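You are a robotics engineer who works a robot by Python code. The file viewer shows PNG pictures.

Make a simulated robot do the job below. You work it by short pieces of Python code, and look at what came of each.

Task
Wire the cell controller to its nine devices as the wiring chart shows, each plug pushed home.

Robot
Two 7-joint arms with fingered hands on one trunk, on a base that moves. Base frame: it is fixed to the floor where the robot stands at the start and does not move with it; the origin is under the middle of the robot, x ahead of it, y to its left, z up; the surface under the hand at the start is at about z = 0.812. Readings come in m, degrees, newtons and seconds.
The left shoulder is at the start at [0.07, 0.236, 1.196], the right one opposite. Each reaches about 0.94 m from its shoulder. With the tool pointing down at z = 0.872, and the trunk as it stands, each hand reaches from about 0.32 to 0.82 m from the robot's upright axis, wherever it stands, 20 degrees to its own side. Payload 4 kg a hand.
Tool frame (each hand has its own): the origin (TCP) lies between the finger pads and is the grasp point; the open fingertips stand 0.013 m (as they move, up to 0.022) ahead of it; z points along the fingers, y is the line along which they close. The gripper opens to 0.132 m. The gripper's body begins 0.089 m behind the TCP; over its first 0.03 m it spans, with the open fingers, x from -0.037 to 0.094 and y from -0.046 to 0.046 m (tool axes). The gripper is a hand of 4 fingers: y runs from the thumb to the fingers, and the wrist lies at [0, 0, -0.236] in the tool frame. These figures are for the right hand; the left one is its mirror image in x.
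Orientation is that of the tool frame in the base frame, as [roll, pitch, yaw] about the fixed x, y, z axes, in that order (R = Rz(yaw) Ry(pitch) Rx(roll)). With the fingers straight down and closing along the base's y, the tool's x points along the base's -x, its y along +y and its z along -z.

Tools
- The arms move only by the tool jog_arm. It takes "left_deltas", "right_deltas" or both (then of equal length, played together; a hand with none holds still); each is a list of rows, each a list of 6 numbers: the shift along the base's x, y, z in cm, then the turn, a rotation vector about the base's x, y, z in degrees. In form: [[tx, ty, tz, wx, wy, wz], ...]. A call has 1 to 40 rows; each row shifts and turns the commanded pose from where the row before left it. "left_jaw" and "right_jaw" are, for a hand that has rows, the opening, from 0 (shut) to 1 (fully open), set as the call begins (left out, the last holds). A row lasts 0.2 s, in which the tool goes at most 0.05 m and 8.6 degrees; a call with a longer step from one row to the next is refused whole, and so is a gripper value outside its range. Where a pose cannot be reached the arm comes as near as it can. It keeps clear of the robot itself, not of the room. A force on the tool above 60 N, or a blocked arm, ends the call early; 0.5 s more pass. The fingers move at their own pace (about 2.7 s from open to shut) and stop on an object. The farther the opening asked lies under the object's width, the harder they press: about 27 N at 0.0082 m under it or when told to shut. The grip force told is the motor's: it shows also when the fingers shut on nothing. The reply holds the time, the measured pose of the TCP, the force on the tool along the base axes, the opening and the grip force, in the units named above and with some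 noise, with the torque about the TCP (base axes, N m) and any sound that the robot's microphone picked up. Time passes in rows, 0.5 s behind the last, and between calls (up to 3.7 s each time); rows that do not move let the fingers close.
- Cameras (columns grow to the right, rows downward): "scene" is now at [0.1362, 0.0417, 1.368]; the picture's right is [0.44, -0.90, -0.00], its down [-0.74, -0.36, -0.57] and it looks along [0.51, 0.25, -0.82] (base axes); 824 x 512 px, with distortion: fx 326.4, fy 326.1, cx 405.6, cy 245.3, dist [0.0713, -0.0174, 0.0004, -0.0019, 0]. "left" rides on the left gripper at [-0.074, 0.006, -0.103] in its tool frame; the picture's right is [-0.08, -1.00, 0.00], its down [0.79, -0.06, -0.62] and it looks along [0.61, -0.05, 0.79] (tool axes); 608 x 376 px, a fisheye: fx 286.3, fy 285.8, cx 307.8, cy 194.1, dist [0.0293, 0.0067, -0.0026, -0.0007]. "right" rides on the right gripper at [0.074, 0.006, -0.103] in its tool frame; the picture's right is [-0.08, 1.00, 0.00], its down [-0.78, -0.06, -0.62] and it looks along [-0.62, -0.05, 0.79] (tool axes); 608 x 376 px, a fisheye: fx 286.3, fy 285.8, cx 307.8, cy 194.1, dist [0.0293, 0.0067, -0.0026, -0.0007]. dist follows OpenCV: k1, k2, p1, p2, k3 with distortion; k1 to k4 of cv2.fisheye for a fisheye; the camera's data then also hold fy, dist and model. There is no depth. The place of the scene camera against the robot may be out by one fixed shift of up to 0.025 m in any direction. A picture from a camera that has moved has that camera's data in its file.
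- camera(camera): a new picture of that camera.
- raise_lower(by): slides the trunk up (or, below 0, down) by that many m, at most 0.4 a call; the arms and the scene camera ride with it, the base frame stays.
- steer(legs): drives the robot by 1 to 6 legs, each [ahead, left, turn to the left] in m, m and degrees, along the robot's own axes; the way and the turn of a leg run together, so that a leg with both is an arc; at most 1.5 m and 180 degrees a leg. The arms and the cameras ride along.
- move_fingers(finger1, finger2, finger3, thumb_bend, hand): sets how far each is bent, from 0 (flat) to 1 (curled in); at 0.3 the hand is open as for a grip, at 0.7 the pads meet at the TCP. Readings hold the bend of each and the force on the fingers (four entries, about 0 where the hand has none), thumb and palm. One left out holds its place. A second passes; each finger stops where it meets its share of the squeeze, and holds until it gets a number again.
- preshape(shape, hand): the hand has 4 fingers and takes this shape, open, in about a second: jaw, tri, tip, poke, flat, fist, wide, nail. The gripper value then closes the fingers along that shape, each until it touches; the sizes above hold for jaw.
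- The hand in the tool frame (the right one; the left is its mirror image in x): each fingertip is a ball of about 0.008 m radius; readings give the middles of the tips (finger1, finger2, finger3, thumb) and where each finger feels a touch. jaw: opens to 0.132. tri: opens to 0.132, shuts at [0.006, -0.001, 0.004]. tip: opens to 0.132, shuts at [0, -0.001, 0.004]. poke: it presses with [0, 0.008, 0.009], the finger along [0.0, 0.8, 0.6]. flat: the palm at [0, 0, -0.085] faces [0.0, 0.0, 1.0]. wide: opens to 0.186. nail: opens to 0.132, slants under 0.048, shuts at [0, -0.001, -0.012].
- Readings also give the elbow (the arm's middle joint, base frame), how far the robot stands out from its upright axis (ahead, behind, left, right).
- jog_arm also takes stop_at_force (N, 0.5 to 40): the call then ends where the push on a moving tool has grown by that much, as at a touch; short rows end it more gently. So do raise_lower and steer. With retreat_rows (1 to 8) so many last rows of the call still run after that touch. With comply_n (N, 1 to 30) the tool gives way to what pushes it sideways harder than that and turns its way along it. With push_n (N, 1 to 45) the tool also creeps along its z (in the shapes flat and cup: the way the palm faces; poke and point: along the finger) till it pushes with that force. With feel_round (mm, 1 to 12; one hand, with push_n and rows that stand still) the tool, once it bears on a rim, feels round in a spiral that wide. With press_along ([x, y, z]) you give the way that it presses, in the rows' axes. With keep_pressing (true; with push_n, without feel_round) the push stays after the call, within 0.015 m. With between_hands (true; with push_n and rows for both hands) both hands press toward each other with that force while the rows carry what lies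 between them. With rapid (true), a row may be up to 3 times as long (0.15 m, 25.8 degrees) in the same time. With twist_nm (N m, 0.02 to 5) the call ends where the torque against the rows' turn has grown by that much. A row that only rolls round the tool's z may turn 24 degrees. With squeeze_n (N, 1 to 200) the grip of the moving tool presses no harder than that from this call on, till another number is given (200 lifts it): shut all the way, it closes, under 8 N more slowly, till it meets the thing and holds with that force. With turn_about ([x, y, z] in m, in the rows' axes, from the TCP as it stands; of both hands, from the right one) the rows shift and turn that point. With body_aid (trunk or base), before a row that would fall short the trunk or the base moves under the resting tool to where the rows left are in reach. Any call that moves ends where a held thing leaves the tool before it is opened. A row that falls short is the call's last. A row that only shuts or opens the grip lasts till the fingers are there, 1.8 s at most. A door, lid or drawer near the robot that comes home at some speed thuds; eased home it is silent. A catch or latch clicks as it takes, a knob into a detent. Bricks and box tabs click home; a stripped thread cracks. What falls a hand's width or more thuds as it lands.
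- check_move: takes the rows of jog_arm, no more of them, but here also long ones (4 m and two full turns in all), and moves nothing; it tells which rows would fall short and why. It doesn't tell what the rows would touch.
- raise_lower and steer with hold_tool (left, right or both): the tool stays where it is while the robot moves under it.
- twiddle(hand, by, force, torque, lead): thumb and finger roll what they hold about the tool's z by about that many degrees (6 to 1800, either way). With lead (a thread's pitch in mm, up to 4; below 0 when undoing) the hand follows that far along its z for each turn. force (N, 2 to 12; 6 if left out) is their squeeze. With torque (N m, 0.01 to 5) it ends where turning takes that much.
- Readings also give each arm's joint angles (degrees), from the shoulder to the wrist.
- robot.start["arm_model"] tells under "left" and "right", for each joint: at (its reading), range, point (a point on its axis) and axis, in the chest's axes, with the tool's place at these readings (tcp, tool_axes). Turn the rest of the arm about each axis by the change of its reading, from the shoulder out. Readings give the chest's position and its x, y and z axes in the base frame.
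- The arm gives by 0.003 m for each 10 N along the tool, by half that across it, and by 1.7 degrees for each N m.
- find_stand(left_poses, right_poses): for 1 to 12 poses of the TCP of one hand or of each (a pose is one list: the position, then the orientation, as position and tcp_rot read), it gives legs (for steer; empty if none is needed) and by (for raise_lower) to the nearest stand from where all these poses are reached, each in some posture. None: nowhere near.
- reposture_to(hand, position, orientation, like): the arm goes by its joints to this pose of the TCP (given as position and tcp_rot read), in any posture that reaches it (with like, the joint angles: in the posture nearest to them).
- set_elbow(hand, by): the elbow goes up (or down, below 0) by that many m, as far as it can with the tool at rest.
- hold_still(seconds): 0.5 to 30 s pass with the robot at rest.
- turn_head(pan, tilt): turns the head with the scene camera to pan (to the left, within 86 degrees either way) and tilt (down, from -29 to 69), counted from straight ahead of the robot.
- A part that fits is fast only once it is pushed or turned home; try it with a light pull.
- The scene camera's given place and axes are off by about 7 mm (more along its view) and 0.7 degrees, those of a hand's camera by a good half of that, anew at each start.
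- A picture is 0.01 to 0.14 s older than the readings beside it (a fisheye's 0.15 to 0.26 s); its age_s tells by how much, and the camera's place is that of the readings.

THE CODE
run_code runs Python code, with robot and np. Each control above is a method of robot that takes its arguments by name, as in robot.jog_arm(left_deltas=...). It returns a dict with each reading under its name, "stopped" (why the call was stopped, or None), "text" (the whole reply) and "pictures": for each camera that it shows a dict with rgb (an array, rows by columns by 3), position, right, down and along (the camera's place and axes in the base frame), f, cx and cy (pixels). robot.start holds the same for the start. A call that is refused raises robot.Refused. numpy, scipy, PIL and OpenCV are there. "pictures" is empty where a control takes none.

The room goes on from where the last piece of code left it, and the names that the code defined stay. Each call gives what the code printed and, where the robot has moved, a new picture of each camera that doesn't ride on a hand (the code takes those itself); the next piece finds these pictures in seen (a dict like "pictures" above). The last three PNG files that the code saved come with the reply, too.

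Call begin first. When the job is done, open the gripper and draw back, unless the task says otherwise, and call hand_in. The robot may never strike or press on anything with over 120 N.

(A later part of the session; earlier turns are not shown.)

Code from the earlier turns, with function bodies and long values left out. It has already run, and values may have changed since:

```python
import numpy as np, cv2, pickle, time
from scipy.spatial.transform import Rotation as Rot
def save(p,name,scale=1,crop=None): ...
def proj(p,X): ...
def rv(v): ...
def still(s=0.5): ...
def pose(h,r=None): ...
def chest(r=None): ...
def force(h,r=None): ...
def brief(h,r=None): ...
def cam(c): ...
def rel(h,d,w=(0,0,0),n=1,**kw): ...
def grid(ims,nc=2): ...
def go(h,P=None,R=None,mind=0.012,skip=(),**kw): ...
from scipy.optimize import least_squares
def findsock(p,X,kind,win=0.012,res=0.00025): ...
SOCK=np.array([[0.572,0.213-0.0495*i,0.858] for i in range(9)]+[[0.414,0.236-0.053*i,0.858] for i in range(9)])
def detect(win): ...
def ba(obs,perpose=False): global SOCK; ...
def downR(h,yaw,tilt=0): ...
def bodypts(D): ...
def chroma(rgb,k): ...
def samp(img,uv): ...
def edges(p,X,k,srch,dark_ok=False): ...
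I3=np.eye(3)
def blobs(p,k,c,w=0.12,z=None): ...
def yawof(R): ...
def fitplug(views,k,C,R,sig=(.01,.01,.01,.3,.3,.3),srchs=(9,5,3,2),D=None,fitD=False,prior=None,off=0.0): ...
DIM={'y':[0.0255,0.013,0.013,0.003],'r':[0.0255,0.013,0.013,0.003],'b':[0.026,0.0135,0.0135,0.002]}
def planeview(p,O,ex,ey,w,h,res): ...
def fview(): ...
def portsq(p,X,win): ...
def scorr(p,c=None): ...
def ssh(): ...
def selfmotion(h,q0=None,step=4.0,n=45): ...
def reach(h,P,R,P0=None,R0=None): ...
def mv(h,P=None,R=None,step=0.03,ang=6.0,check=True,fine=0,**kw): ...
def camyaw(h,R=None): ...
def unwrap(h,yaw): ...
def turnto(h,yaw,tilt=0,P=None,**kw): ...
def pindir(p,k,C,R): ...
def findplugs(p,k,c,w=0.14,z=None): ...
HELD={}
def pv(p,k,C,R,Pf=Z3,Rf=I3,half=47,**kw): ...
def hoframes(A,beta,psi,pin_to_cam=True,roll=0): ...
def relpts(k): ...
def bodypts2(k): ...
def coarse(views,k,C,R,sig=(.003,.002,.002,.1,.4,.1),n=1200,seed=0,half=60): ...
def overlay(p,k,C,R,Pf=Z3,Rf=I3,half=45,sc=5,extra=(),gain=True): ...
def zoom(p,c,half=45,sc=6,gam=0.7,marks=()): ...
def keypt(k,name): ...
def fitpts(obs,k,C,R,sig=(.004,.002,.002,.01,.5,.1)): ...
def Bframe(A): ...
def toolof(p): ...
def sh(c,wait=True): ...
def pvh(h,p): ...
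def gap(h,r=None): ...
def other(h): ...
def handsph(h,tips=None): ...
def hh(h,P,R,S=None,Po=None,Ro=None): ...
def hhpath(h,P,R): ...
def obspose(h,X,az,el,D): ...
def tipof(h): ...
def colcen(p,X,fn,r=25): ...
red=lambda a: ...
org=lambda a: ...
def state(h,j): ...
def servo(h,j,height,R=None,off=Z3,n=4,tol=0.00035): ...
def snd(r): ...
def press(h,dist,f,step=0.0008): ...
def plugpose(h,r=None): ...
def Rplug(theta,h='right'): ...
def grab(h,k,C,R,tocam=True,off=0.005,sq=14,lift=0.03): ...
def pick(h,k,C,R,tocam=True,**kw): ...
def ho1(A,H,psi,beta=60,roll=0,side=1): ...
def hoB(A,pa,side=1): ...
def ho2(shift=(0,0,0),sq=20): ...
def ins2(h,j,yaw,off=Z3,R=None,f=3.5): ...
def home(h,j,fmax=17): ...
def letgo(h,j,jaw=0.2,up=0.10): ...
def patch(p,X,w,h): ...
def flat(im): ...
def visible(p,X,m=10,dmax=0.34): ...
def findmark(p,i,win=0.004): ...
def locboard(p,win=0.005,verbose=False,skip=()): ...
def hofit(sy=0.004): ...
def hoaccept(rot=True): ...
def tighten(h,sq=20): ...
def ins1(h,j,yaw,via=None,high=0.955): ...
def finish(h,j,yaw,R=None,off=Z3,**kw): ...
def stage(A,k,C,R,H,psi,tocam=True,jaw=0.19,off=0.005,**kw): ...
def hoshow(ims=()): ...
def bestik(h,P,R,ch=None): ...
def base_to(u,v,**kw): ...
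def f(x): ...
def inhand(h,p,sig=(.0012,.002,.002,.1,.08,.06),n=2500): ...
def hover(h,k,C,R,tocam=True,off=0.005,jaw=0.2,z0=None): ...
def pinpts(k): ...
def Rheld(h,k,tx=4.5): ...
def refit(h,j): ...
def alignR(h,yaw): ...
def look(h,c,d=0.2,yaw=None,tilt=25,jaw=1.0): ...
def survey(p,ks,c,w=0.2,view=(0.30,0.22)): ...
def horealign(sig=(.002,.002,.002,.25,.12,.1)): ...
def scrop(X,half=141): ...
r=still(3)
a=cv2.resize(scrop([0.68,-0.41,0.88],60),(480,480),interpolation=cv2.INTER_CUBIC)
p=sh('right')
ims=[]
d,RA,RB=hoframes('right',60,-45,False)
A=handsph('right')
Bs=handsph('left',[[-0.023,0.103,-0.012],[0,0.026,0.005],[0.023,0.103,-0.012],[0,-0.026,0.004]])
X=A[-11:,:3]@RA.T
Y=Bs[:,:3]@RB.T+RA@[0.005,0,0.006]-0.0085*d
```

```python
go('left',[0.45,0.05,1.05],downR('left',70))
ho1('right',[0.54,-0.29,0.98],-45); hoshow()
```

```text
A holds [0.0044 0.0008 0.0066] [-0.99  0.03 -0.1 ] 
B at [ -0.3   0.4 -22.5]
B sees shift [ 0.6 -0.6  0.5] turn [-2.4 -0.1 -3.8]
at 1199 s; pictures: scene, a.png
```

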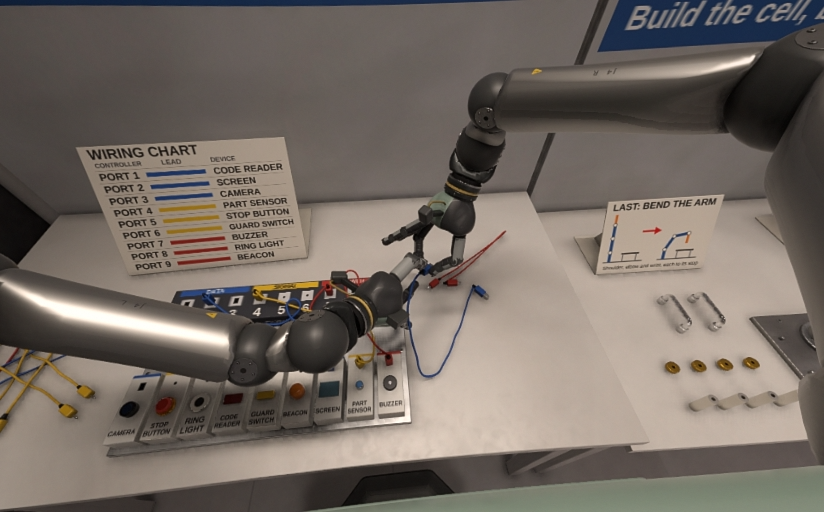

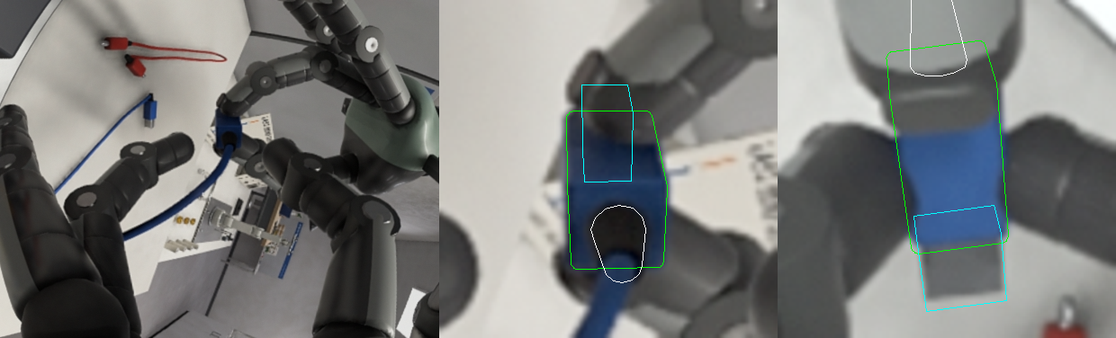

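```python
ims=ho2(shift=(0.0003,0,0))
go('right',[0.62,-0.45,1.05])
j=12; ims2=ins1('left',j,180,via=[[0.52,-0.18,1.02],[0.50,0.05,0.99]]); brief('left')
save(np.hstack(ims2),'a.png',0.9)
```

```text
B grip 0.0251 [0.0, 18.0, 0.0, 0.0, 17.3, 0.1] [None, [0.0006, 0.0074, 0.005], None, [-0.0002, -0.0077, 0.003]] [ 0.   0.  -0.1]
B holds [ 0.0007 -0.0008  0.0073] [0.027 0.023 0.999] [-1.   -0.05  0.03] 
holds [ 0.0001 -0.0006  0.0064] [ 0.018 -0.05   0.999] [-1.     0.01   0.018] board 11
F [-0.3  0.3 -0.1]
L t 1241.3 p [0.4092 0.0774 0.8929] z [ 0.   -0.01 -1.  ] y [-0.   -1.    0.01] F [-0.3  0.3 -0.1] w 0.1058 g 18.0 q [99, 57, -126, 128, -64, -13, 66] stop: None
at 1241 s; pictures: scene, a.png
```

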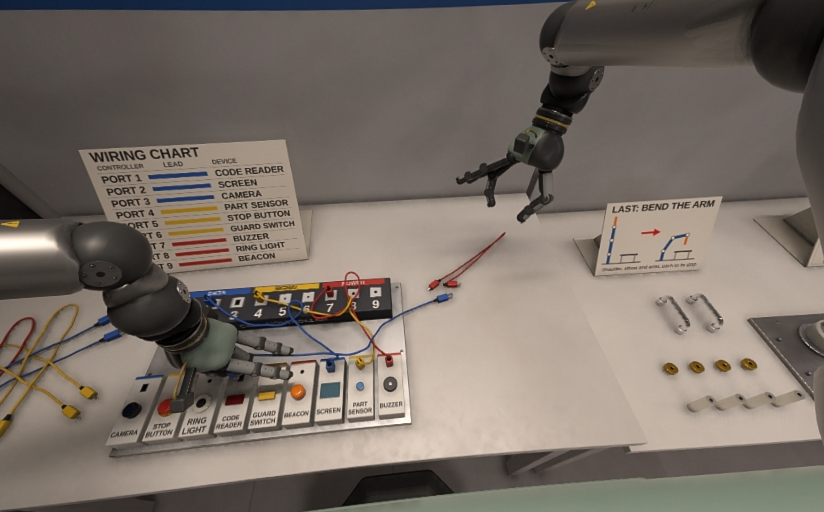

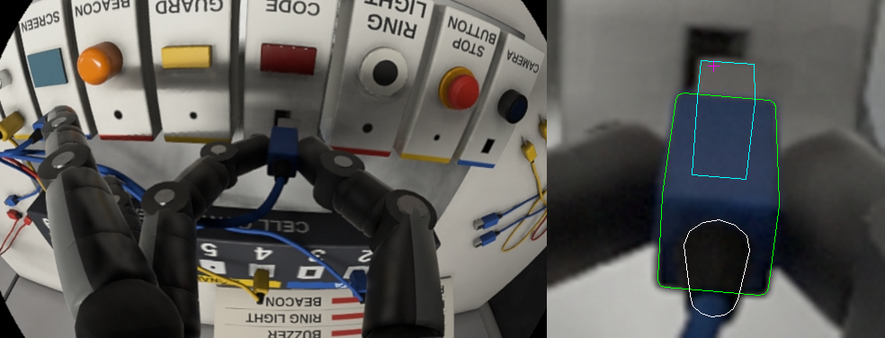

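```python
finish('left',j,180)
```

```text
servo [-0.89  1.46 12.92] 2.7 11
 servo [-0.4   0.21  3.06] 0.2 11
 servo [-0.26  0.23  3.1 ] 0.0 11
 press 6.3 mm F [-0.2 -0.3  0.4] stopped in row 10 (left hand): the force on the tool changed []
 tip [-0.2 -0.1 -3.5] [ 0.3  0.1 -0.2] 10
   [ 0.2 -0.2 -5.7] [ 0.3 -0.3  2.7] []
   [ 0.2 -0.1 -7.6] [-0.1 -0.2  6.2] []
   [ 0.2 -0.2 -9. ] [ 0.3  0.5 10. ] []
   [ -0.2  -0.2 -12.4] [0.8 0.7 9.1] ['heard: snap']
   [  0.3  -0.1 -13.8] [ 0.   1.7 10.5] []
   [  0.1   0.  -14.2] [ 0.3  1.9 15.2] []
released [] None
at 1264 s; pictures: scene, a.png
```

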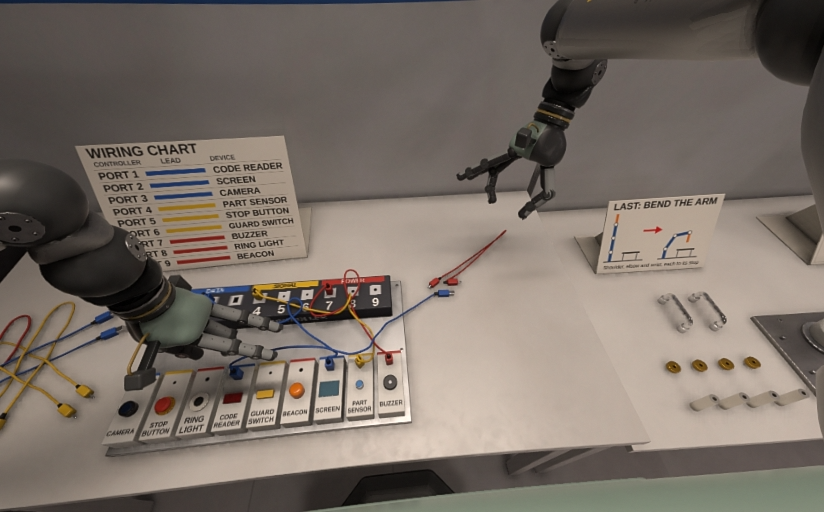

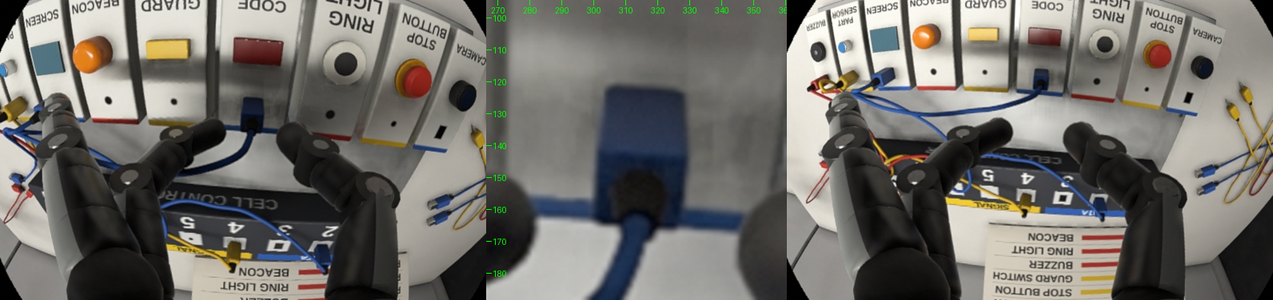

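```python
go('left',[0.45,0.05,1.04],downR('left',100))
p=look('right',(0.62,-0.35),0.22,yaw=170,tilt=20); F=survey(p,'br',(0.62,-0.35),view=(0.26,0.2))
```

```text
b 0 [ 0.5802 -0.3394  0.8065] -92 [(70, 0.11)] [255.  35.]
r 0 [ 0.6126 -0.3215  0.8065] 125 [(70, 0.16)] [138.  18.]
r 1 [ 0.6108 -0.3668  0.8065] -94 [(62, 0.17)] [126.  30.]
at 1271 s; pictures: scene, a.png
```

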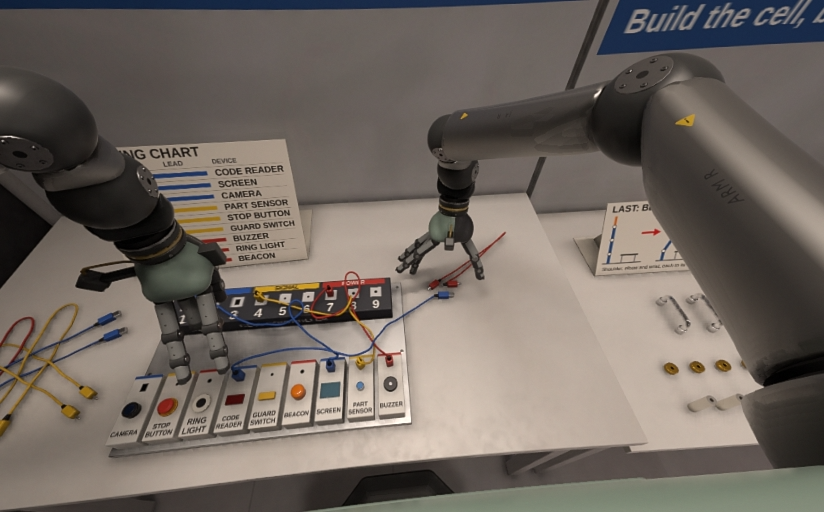

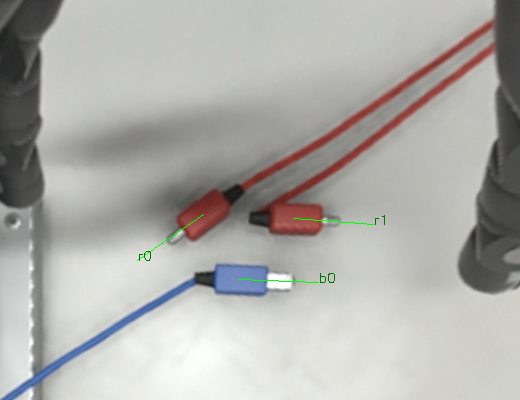

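```python
stage('right','b',*F['b'][0],[0.53,-0.22,1.0],-45,jaw=0.165)
```

```text
hover [ 0.5811 -0.3384  0.8065] -92.0 moved [ 0.0009  0.001  -0.    ]
touch z 0.8156 xy err [-0.0023 -0.0005] [0.0, 0.0, 0.0, 0.0, 0.0, 0.0]
grip 0.026 [0.0, 12.4, 0.1, 0.0, 12.3, 0.0]
in hand [-0.0035  0.0008  0.007 ] [1.   0.02 0.  ] [ 0.    0.04 -1.  ] 
A holds [-0.0047  0.0006  0.0068] [1.   0.02 0.  ] 
B at [ -0.7  -1.8 -21. ]
B sees shift [ 0.2 -1.4  1.2] turn [ 1.3  1.5 -0.3]
at 1302 s; pictures: scene, a.png
```

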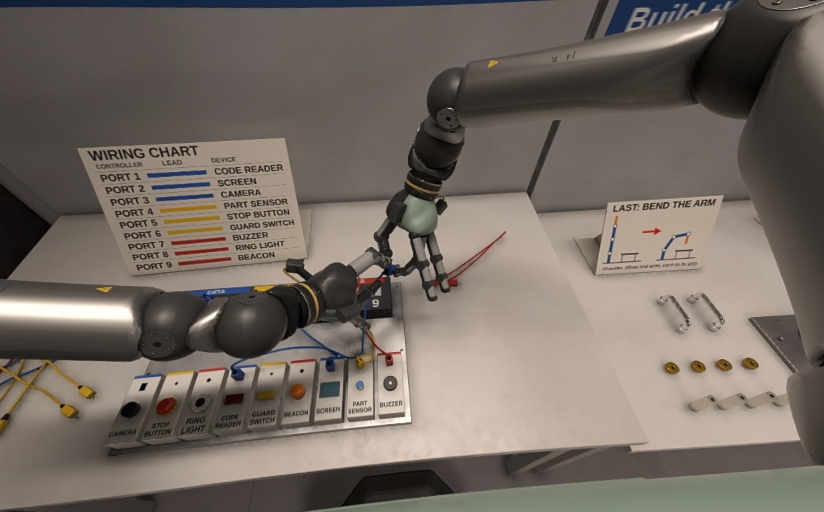

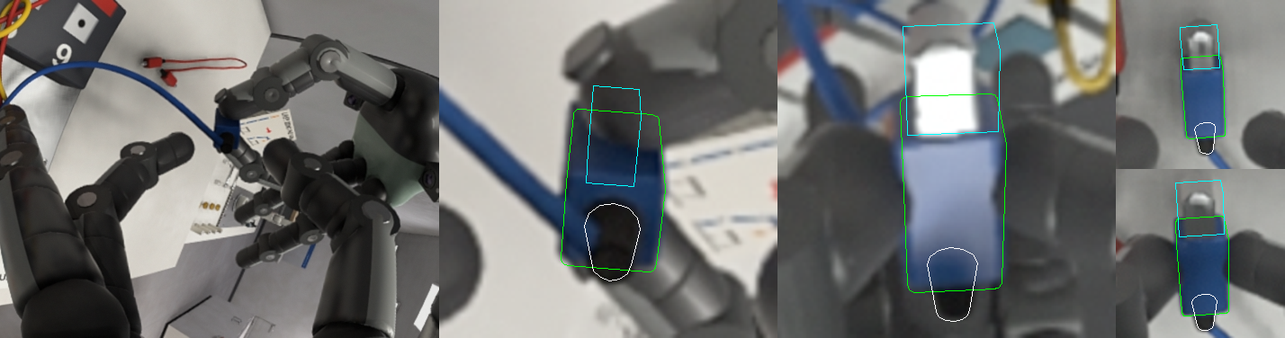

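```python
ims=ho2(shift=(0,-0.001,0.001))
go('right',[0.62,-0.45,1.05])
j=0; ims2=ins1('left',j,180,via=[[0.51,-0.08,1.05],[0.51,0.17,1.0]]); brief('left')
save(np.hstack(ims2),'a.png',0.9)
```

```text
B grip 0.0256 [0.0, 18.3, 0.0, 0.0, 18.6, 0.0] [None, [0.0002, 0.0075, 0.0039], None, [-0.0005, -0.0061, 0.0027]] [ 0.5 -0.5 -0. ]
B holds [-0.0003  0.0005  0.0088] [ 0.013 -0.008  1.   ] [-0.99 -0.13  0.01] 
holds [-0.0002  0.0002  0.0089] [-0.011 -0.06   0.998] [-1.    -0.006 -0.011] board 4
F [0.2 0.6 0.2]
L t 1339.6 p [0.5744 0.2209 0.904 ] z [ 0.  0. -1.] y [ 0. -1. -0.] F [0.2 0.6 0.2] w 0.1016 g 19.9 q [101, 55, -126, 88, -63, 7, 33] stop: None
at 1340 s; pictures: scene, a.png
```

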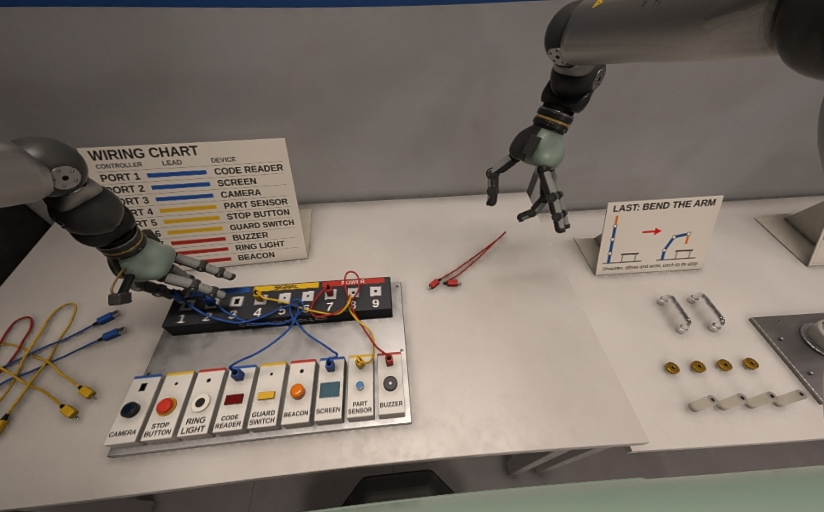

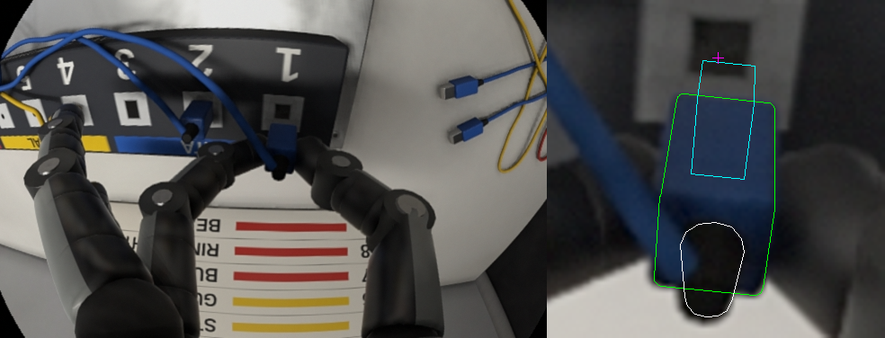

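```python
k,Ct,Rt=HELD['left']; HELD['left']=[k,Ct+[0,0.0003,0],rv([1.0,0,0])@Rt]
finish('left',j,180,jaw=0.155)
```

```text
servo [ 1.02  1.02 12.41] 4.6 4
 servo [0.08 0.43 3.1 ] 0.2 6
 servo [0.03 0.27 2.84] 0.0 6
 press 4.2 mm F [-0.1  0.   0.7] stopped in row 8 (left hand): the force on the tool changed  []
 tip [ 0.6 -0.4 -0.7] [ 0.1 -0.3  1.1] 5
  probe [ 0.6 -0.2 -1.1] [-0.7  0.4  4.5]
  probe [ 0.6 -0.8 -1.5] [0.1 1.1 6.9]
at 1347 s; pictures: scene, a.png
```

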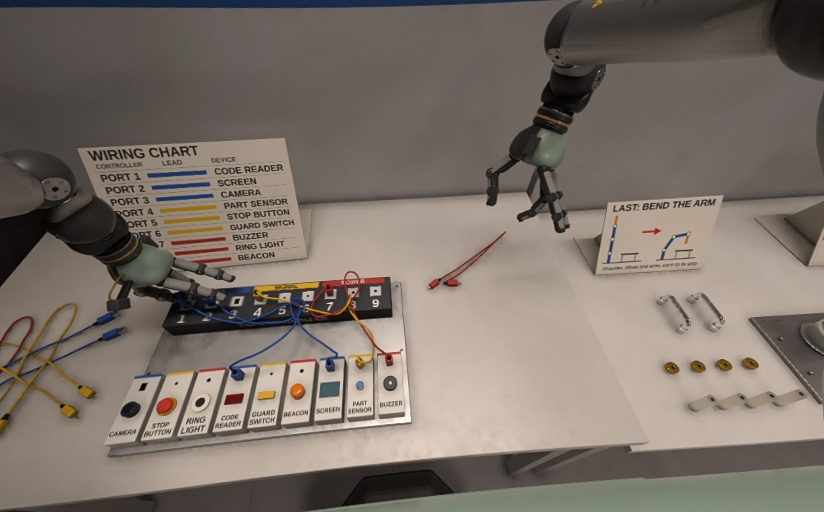

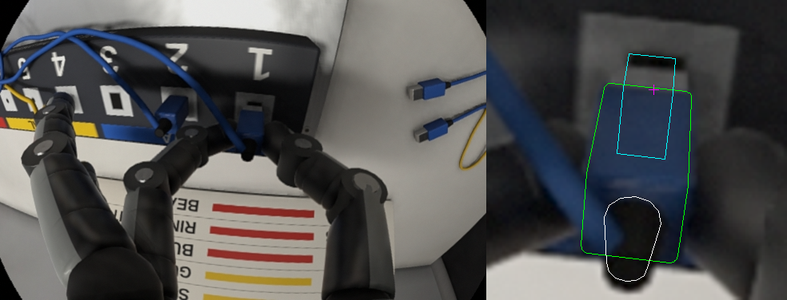

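```python
rel('left',[0,0,0.007],n=4); q=refit('left',j); print((state('left',j)[2]*1000).round(1))
save(np.hstack([zoom(q,(313,160),45,5,0.5),overlay(q,*HELD['left'],*q['tool'],half=45,sc=5,extra=[SOCK[j]])]),'a.png')
```

```text
holds [-0.0002  0.0003  0.0088] [-0.014 -0.075  0.997] [-1.    -0.003 -0.014] board 6
[ 0.2 -0.   2.3]
at 1349 s; pictures: scene, a.png
```

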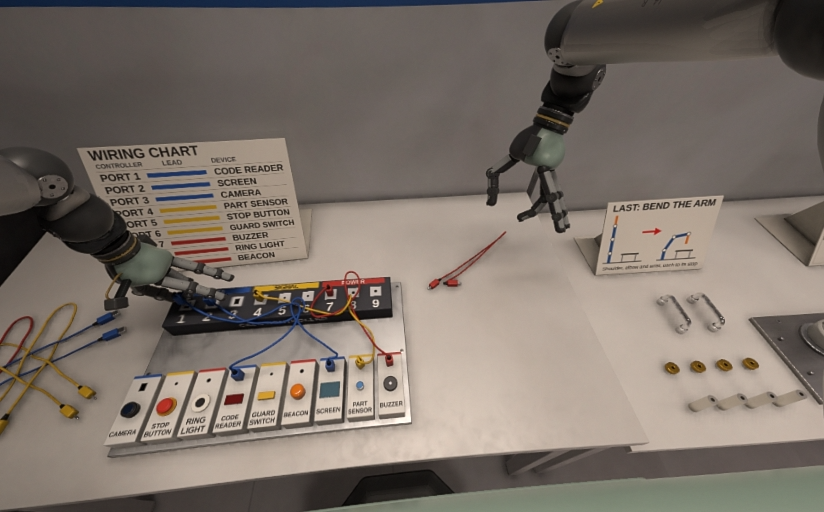

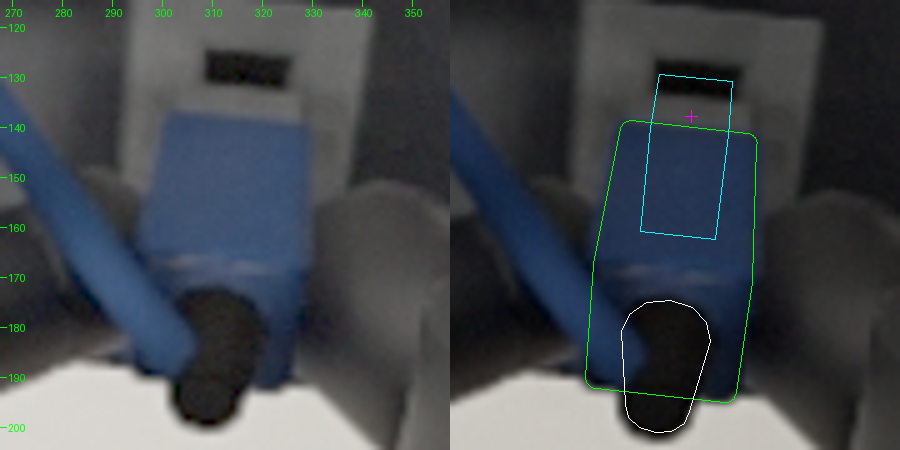

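```python
lib30=r'''
WIDE={'x':True}
def Rheld(h,k,tx=4.5): return rv([tx,0,0])@Rplug(90,h)@(rv([90,0,0]) if k=='b' and WIDE['x'] else I3)
'''
open('lib30.py','w').write(lib30); exec(lib30)
WIDE['x']=False
rel('left',[0,0,0.035],n=6); P=pose('left')[0]
go('left',P,downR('left',225),ang=4); go('left',P,downR('left',270),ang=4); brief('left')
HELD['left'][2]=Rheld('left','b')
r=rel('left',SOCK[j]+[0,0,0.012]-pose('left')[1]@tipof('left')-pose('left')[0],n=6,stop_at_force=3); print(r['stopped'])
q=refit('left',j); save(pv(q,*HELD['left'],*q['tool'],extra=[SOCK[j]]),'a.png')
```

```text
L t 1356.8 p [0.5713 0.2195 0.9288] z [-0.01 -0.   -1.  ] y [ 1.    0.   -0.01] F [0.4 0.3 0.3] w 0.1014 g 19.4 q [97, 58, -113, 89, -73, 4, 120] stop: None
None
holds [-0.0002 -0.0004  0.0088] [-0.043 -0.194  0.98 ] [0.049 0.979 0.196] board 4
at 1359 s; pictures: scene, a.png
```

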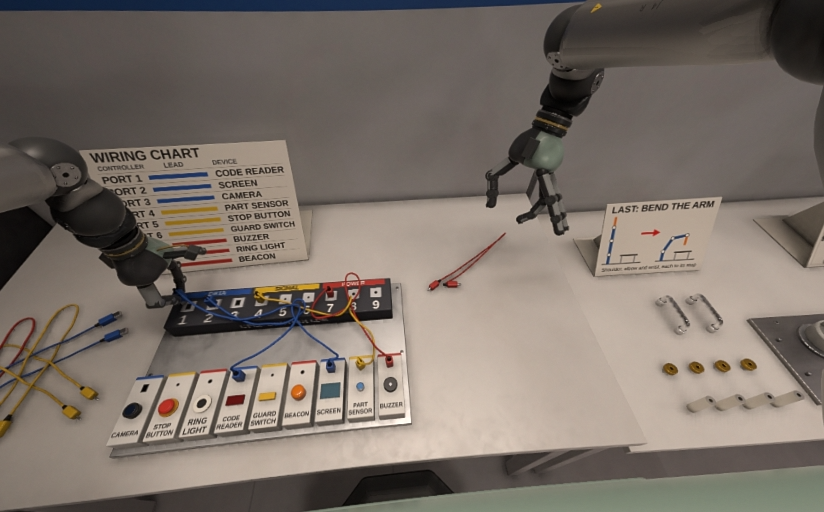

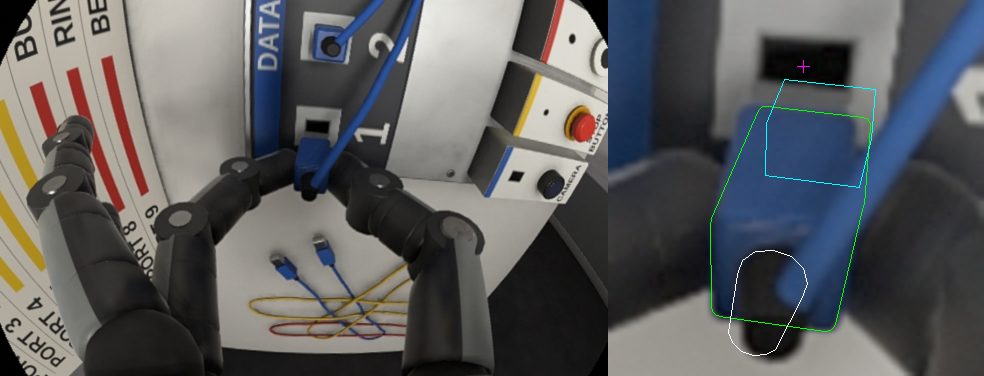

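```python
P,R=q['tool']; R0=Rheld('left','b'); L2=DIM['b'][0]/2; sy=np.sign(R0[1,1]); sz=-np.sign(R0[0,2])
pts=[([L2+0.012,0.0059*sy,0.00375*sz],(305.3,131.3)),([L2+0.012,-0.0059*sy,0.00375*sz],(327.8,132.7)),([L2,0.0066*sy,0.0064*sz],(300.5,136.8)),([L2,-0.0066*sy,0.0064*sz],(330,139.2)),([-L2-0.0095,0,0],(309,193.5)),([-L2,-0.0066*sy,-0.0064*sz],(326,192.5))]
def f(x):
    Rx=R0@Rot.from_rotvec(x[3:]).as_matrix()
    return np.r_[np.concatenate([proj(q,P+R@(np.array([0,0,0.008])+x[:3]+Rx@np.array(a)))[0]-uv for a,uv in pts]),x/np.array([.0005,.002,.003,.03,.08,.08])*0.5]
s=least_squares(f,np.zeros(6),x_scale=0.01); Ct=np.array([0,0,0.008])+s.x[:3]; Rt=R0@Rot.from_rotvec(s.x[3:]).as_matrix(); print(Ct,Rt[:,0],Rt[:,1],s.fun.round(1))
HELD['left']=['b',Ct,Rt]; save(overlay(q,*HELD['left'],*q['tool'],half=45,sc=4,extra=[SOCK[j]]),'b.png')
finish('left',j,270,jaw=0.18)
```

```text
[-0.0003  0.0001  0.0089] [-0.0053 -0.0809  0.9967] [0.0377 0.996  0.081 ] [-0.2 -0.1  0.1  0.2  1.1  0.  -0.8 -0.3  0.2 -0.1 -0.3  0.4 -0.3  0.   0.2 -0.6 -0.  -0. ]
 servo [ 0.55  0.95 12.54] 5.5 4
 servo [-0.21 -0.93  3.52] 0.2 3
 servo [-0.29 -0.02  3.28] 0.0 3
 press 6.7 mm F [0.3 0.7 3.1]  []
 tip [-0.3  0.  -4.2] [-0.6  0.8  3.2] 3
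   [-0.3  0.2 -5.8] [-0.2  1.2  5.8] []
   [-0.3  0.2 -8. ] [-0.7  1.5  6.6] []
   [ -0.    0.5 -10.3] [-1.1  2.1 10.8] []
   [  0.3   0.3 -11.4] [-2.3  2.4 14.3] []
   [  0.2   0.8 -15.2] [-1.1  1.7 10.2] ['heard: snap']
   [ -0.1   1.  -16.1] [-1.6  2.3 14.7] []
released [] None
at 1381 s; pictures: scene, b.png, a.png
```

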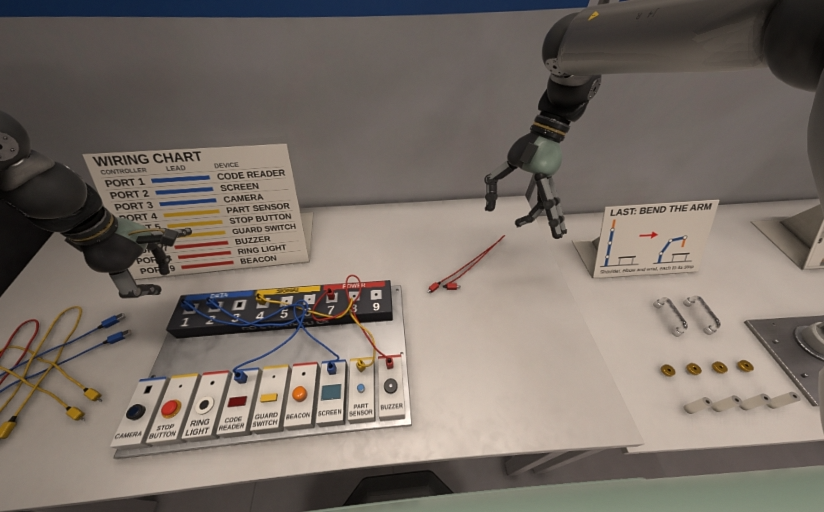

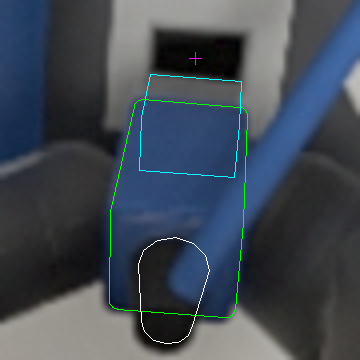

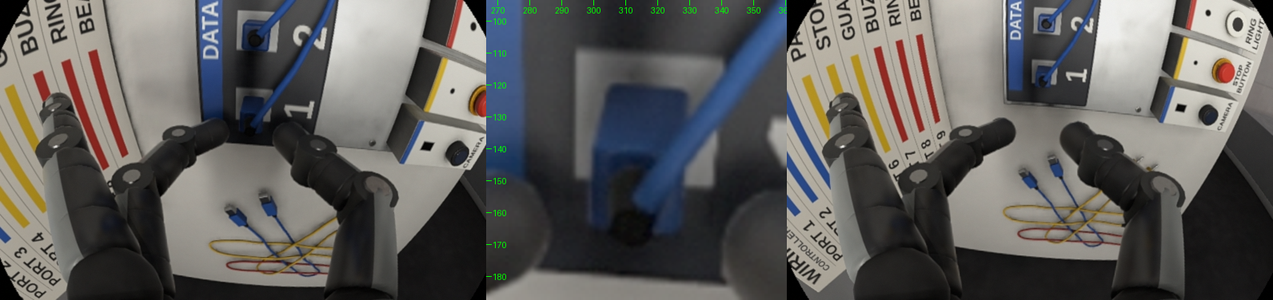

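```python
import inspect
WIDE['x']=True
r=still(0.5); brief('left'); brief('right'); print(chest()[0])
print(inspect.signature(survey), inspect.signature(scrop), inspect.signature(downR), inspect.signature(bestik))
go('left',[0.55,0.22,1.03]); turnto('left',180,0,[0.48,0.16,1.05]); brief('left')
p=look('right',[0.61,-0.35],0.22,yaw=None,tilt=20); brief('right')
F=survey(p,'r',[0.62,-0.36],0.2,0.3) if False else None
save(p,'b.png',1.5)
save(cam('scene'),'c.png',1.5)
```

```text
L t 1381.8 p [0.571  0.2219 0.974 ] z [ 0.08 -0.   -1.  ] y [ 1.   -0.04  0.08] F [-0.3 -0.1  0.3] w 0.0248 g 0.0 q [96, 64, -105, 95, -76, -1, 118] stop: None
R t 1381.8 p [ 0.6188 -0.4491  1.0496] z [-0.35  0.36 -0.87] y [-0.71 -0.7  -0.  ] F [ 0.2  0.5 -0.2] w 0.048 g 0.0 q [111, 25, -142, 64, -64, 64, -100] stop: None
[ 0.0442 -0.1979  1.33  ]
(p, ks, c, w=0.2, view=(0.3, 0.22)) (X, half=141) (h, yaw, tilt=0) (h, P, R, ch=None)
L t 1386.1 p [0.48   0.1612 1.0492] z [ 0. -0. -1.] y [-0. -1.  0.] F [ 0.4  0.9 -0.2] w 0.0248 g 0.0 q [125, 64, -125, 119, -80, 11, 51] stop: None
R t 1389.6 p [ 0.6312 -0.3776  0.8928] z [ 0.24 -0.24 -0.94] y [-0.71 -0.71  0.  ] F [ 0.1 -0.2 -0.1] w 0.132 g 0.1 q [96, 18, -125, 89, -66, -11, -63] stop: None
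at 1390 s; pictures: scene, b.png, c.png
```

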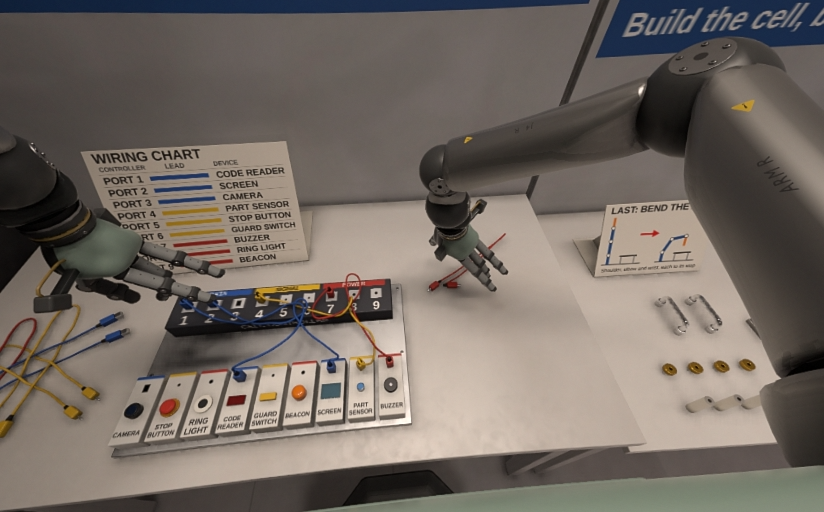

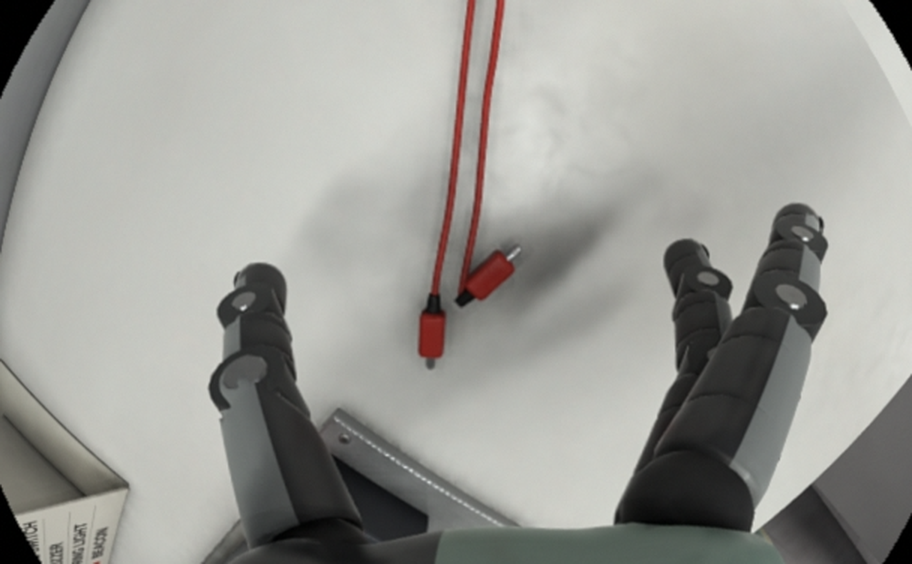

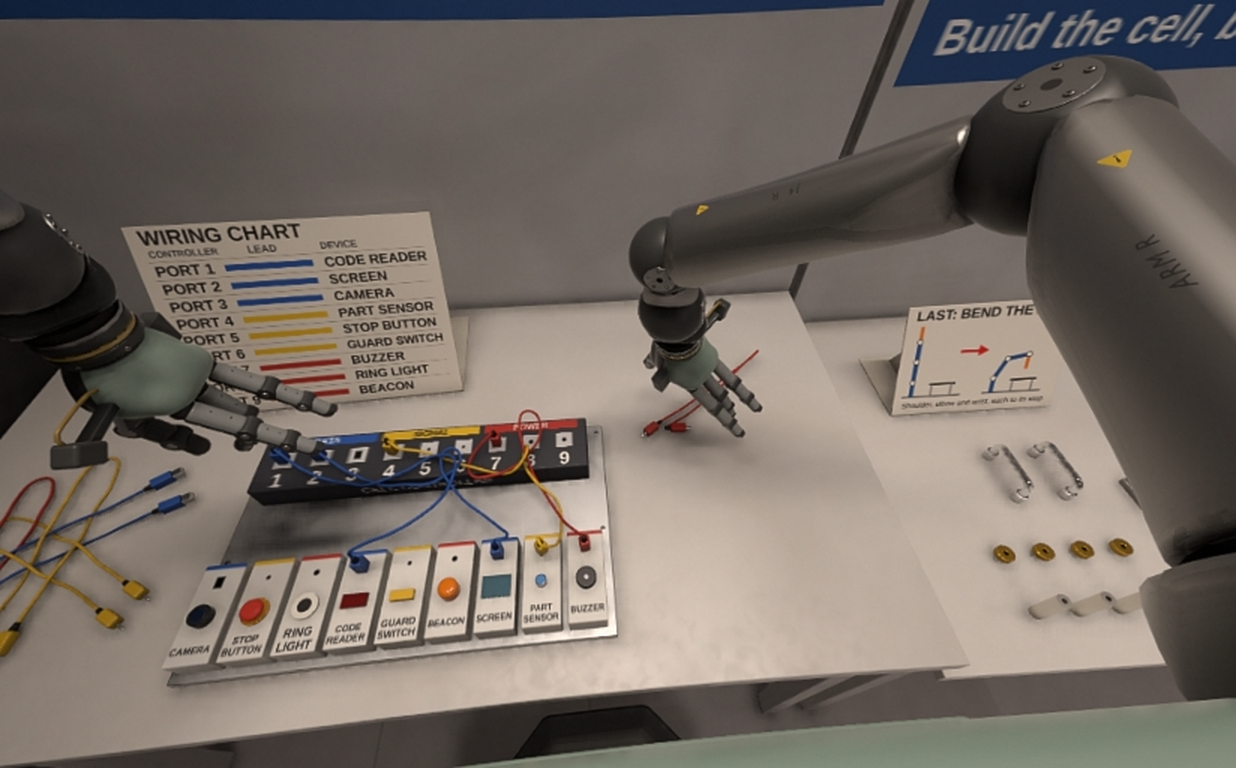

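```python
F=survey(p,'r',[0.62,-0.35],0.16)
for C,R in F['r']: print(C,yawof(R))
```

```text
r 0 [ 0.6108 -0.3207  0.8065] 126 [(70, 0.08)] [86. 23.]
r 1 [ 0.609  -0.3667  0.8065] -97 [(61, 0.18)] [112.  20.]
[ 0.6108 -0.3207  0.8065] 125.84664226561378
[ 0.609  -0.3667  0.8065] -97.17064458970283
at 1390 s; pictures: a.png
```

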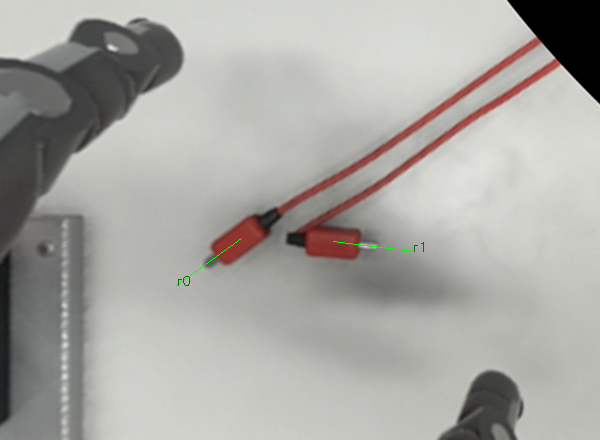

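```python
C,R=F['r'][0]
go('left',[0.47,0.0,1.08]); brief('left')
stage('right','r',C,R,[0.53,-0.25,0.98],-45,tocam=True,jaw=0.18)
brief('left'); brief('right')
```

```text
L t 1391.6 p [ 0.4705 -0.0003  1.0807] z [ 0.  0. -1.] y [ 0. -1.  0.] F [ 0.8  0.9 -0.1] w 0.0248 g 0.0 q [125, 42, -117, 126, -73, 18, 81] stop: None
hover [ 0.6125 -0.3239  0.8065] 126.3 moved [ 0.0017 -0.0033  0.    ]
touch z 0.8151 xy err [-0.     -0.0011] [0.0, 0.5, 0.0, 0.0, 0.9, 0.0]
grip 0.0264 [0.0, 12.6, 0.1, 0.1, 13.2, 0.0]
in hand [-0.0027  0.0001  0.0064] [ 1.   -0.01  0.05] [ 0.05  0.   -1.  ] 
A holds [-0.003   0.0001  0.0063] [ 1.   -0.02  0.07] 
B at [ -1.2  -1.  -23.6]
B sees shift [ 0.3  0.8 -0.4] turn [ 3.6 -0.8  0.5]
L t 1438.4 p [ 0.5094 -0.2298  0.9952] z [ 0.6  -0.57 -0.56] y [-0.39  0.4  -0.83] F [0.2 0.4 0.1] w 0.0316 g 0.0 q [85, 38, -122, 132, 2, -51, -91] stop: None
R t 1438.4 p [ 0.5277 -0.2505  0.9805] z [-0.35  0.36 -0.86] y [-0.71 -0.71 -0.  ] F [ 0.2 -0.3 -0.1] w 0.1015 g 12.4 q [106, 23, -127, 92, -44, 41, -60] stop: None
at 1439 s; pictures: scene, a.png
```

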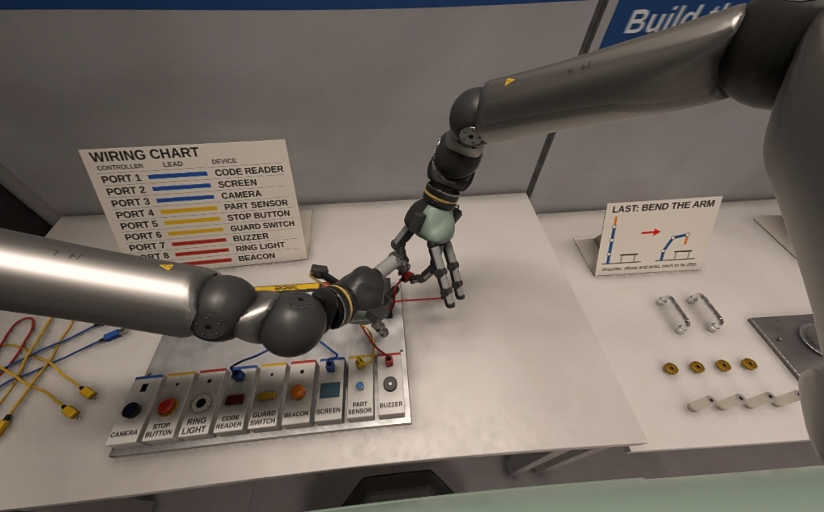

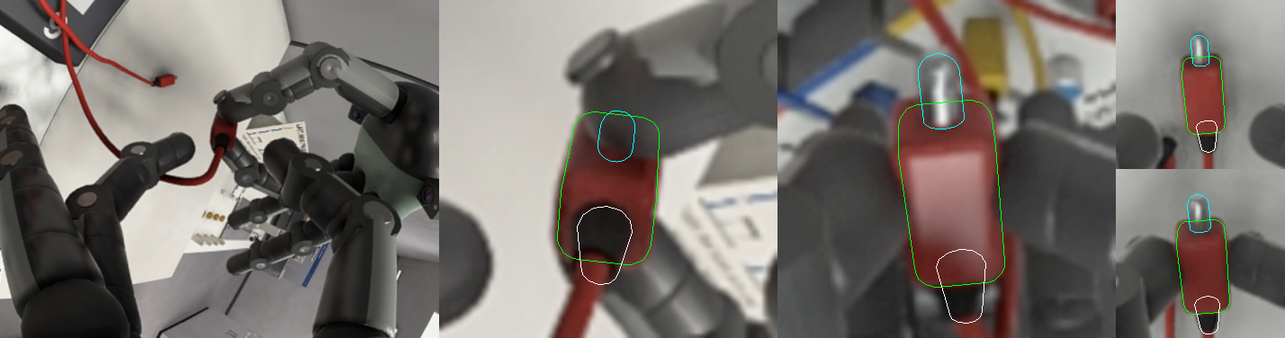

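```python
o=ho2(shift=(0,0.0006,0))
go('right',[0.62,-0.45,1.05])
ims=ins1('left',8,30)
save(np.hstack([ims[0],o[0]]),'a.png',1.0); brief('left')
```

```text
B grip 0.0262 [0.0, 18.5, 0.1, 0.1, 18.1, 0.1] [None, [0.0002, 0.0067, 0.004], None, [-0.0001, -0.0067, 0.0044]] [0.  0.2 0. ]
B holds [ 0.0002 -0.001   0.0083] [-0.044 -0.119  0.992] [0.08 0.99 0.12] 
holds [-0.0002 -0.0007  0.0077] [-0.031 -0.097  0.995] [0.06  0.993 0.098] board 1
F [ 0.  -0.2  0.2]
L t 1466.0 p [ 0.5691 -0.1776  0.9008] z [ 0. -0. -1.] y [-0.5   0.86 -0.  ] F [ 0.  -0.2  0.2] w 0.105 g 18.4 q [96, 7, -119, 86, -62, 7, -71] stop: None
at 1466 s; pictures: scene, a.png
```

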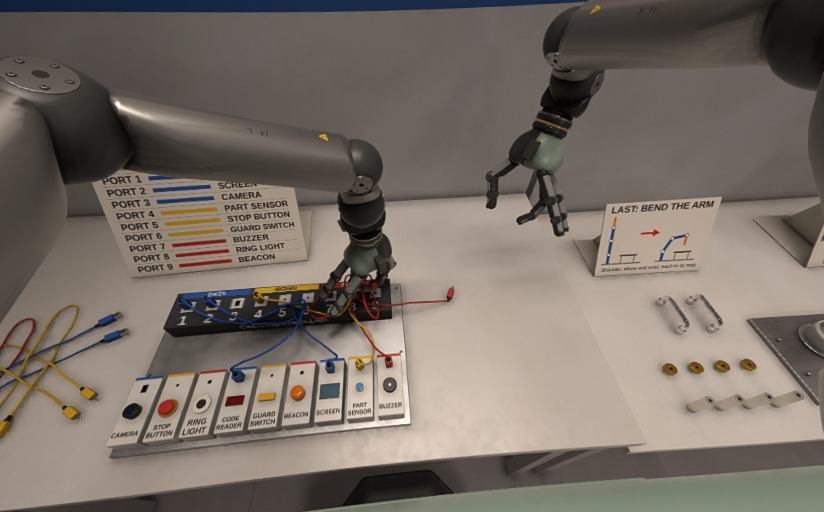

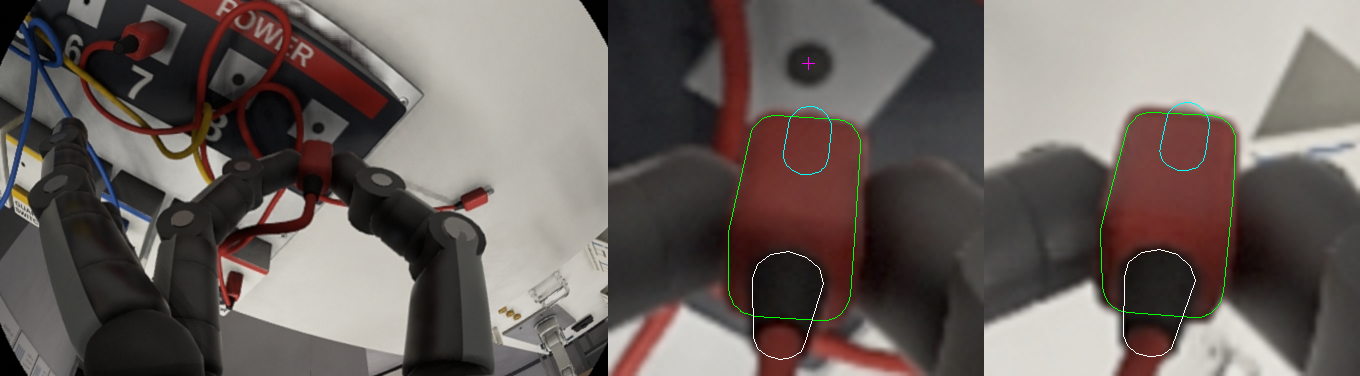

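```python
finish('left',8,30,jaw=0.19); brief('left')
```

```text
servo [-1.19 -0.82 13.67] 5.9 1
 servo [-0.18  0.55  2.46] 0.4 2
 servo [-0.14  0.58  2.45] 0.0 2
 servo [ 0.35 -0.71  2.88] 0.0 2
 press 8.1 mm F [-0.6  0.   0.7] stopped in row 9 (left hand): the force on the tool changed  []
 tip [ 0.6 -0.2 -3.4] [-0.7  0.3  0.2] 2
  probe [ 0.4 -0.4 -3.9] [-0.6  0.7  3.6]
   [ 0.5 -0.2 -5.9] [-0.3  1.1  6.5] []
   [ 0.7 -0.6 -6.8] [-0.3  1.1 10.3] []
   [  0.   -0.5 -10.5] [-0.6  0.6  9.3] ['heard: snap']
   [  0.2  -0.6 -11.6] [-1.5  0.9 11.2] []
   [ -0.7  -0.7 -12.7] [-2.   0.8 14.6] []
released [] None
L t 1490.0 p [ 0.5716 -0.18    0.9737] z [-0.08  0.07 -1.  ] y [-0.49  0.87  0.09] F [-0.1 -0.1 -0.2] w 0.0245 g 0.1 q [102, 4, -116, 81, -72, 19, -74] stop: None
at 1490 s; pictures: scene, a.png
```

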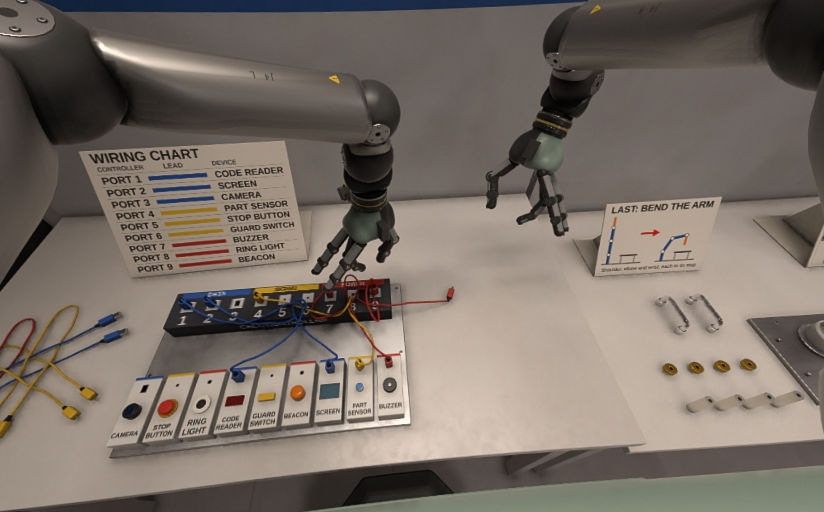

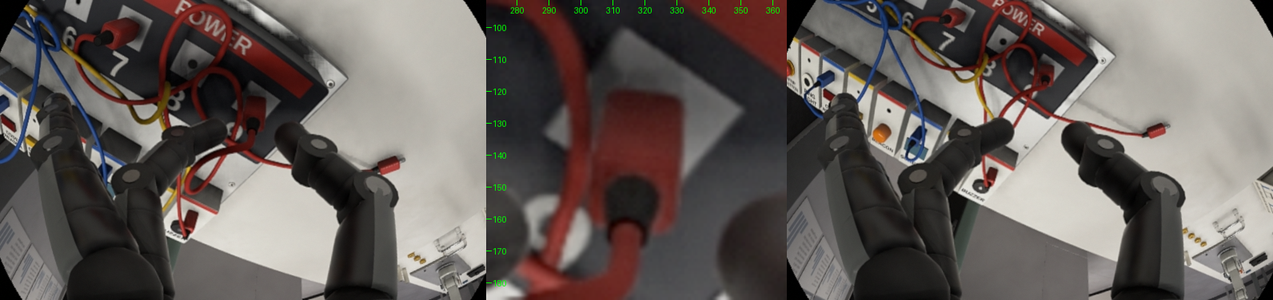

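```python
go('left',[0.55,-0.15,1.03]); turnto('left',90,0,[0.48,0.02,1.08]); brief('left')
p=look('right',[0.58,-0.33],0.2,yaw=-45,tilt=20); brief('right')
F=survey(p,'r',[0.58,-0.33],0.16)
save(p,'b.png',1.3)
```

```text
L t 1494.7 p [0.4797 0.0192 1.0789] z [-0.01 -0.   -1.  ] y [-1.    0.    0.01] F [-0.3 -0.5 -0.5] w 0.0243 g 0.1 q [124, 45, -118, 124, -75, 18, -14] stop: None
R t 1498.4 p [ 0.5984 -0.3519  0.8739] z [ 0.25 -0.24 -0.94] y [-0.71 -0.71 -0.  ] F [-0.1  0.   0.4] w 0.1317 g 0.0 q [95, 15, -125, 94, -67, -15, -55] stop: None
r 0 [ 0.5847 -0.359   0.8065] -26 [(70, 0.14)] [115.  18.]
at 1498 s; pictures: scene, a.png, b.png
```

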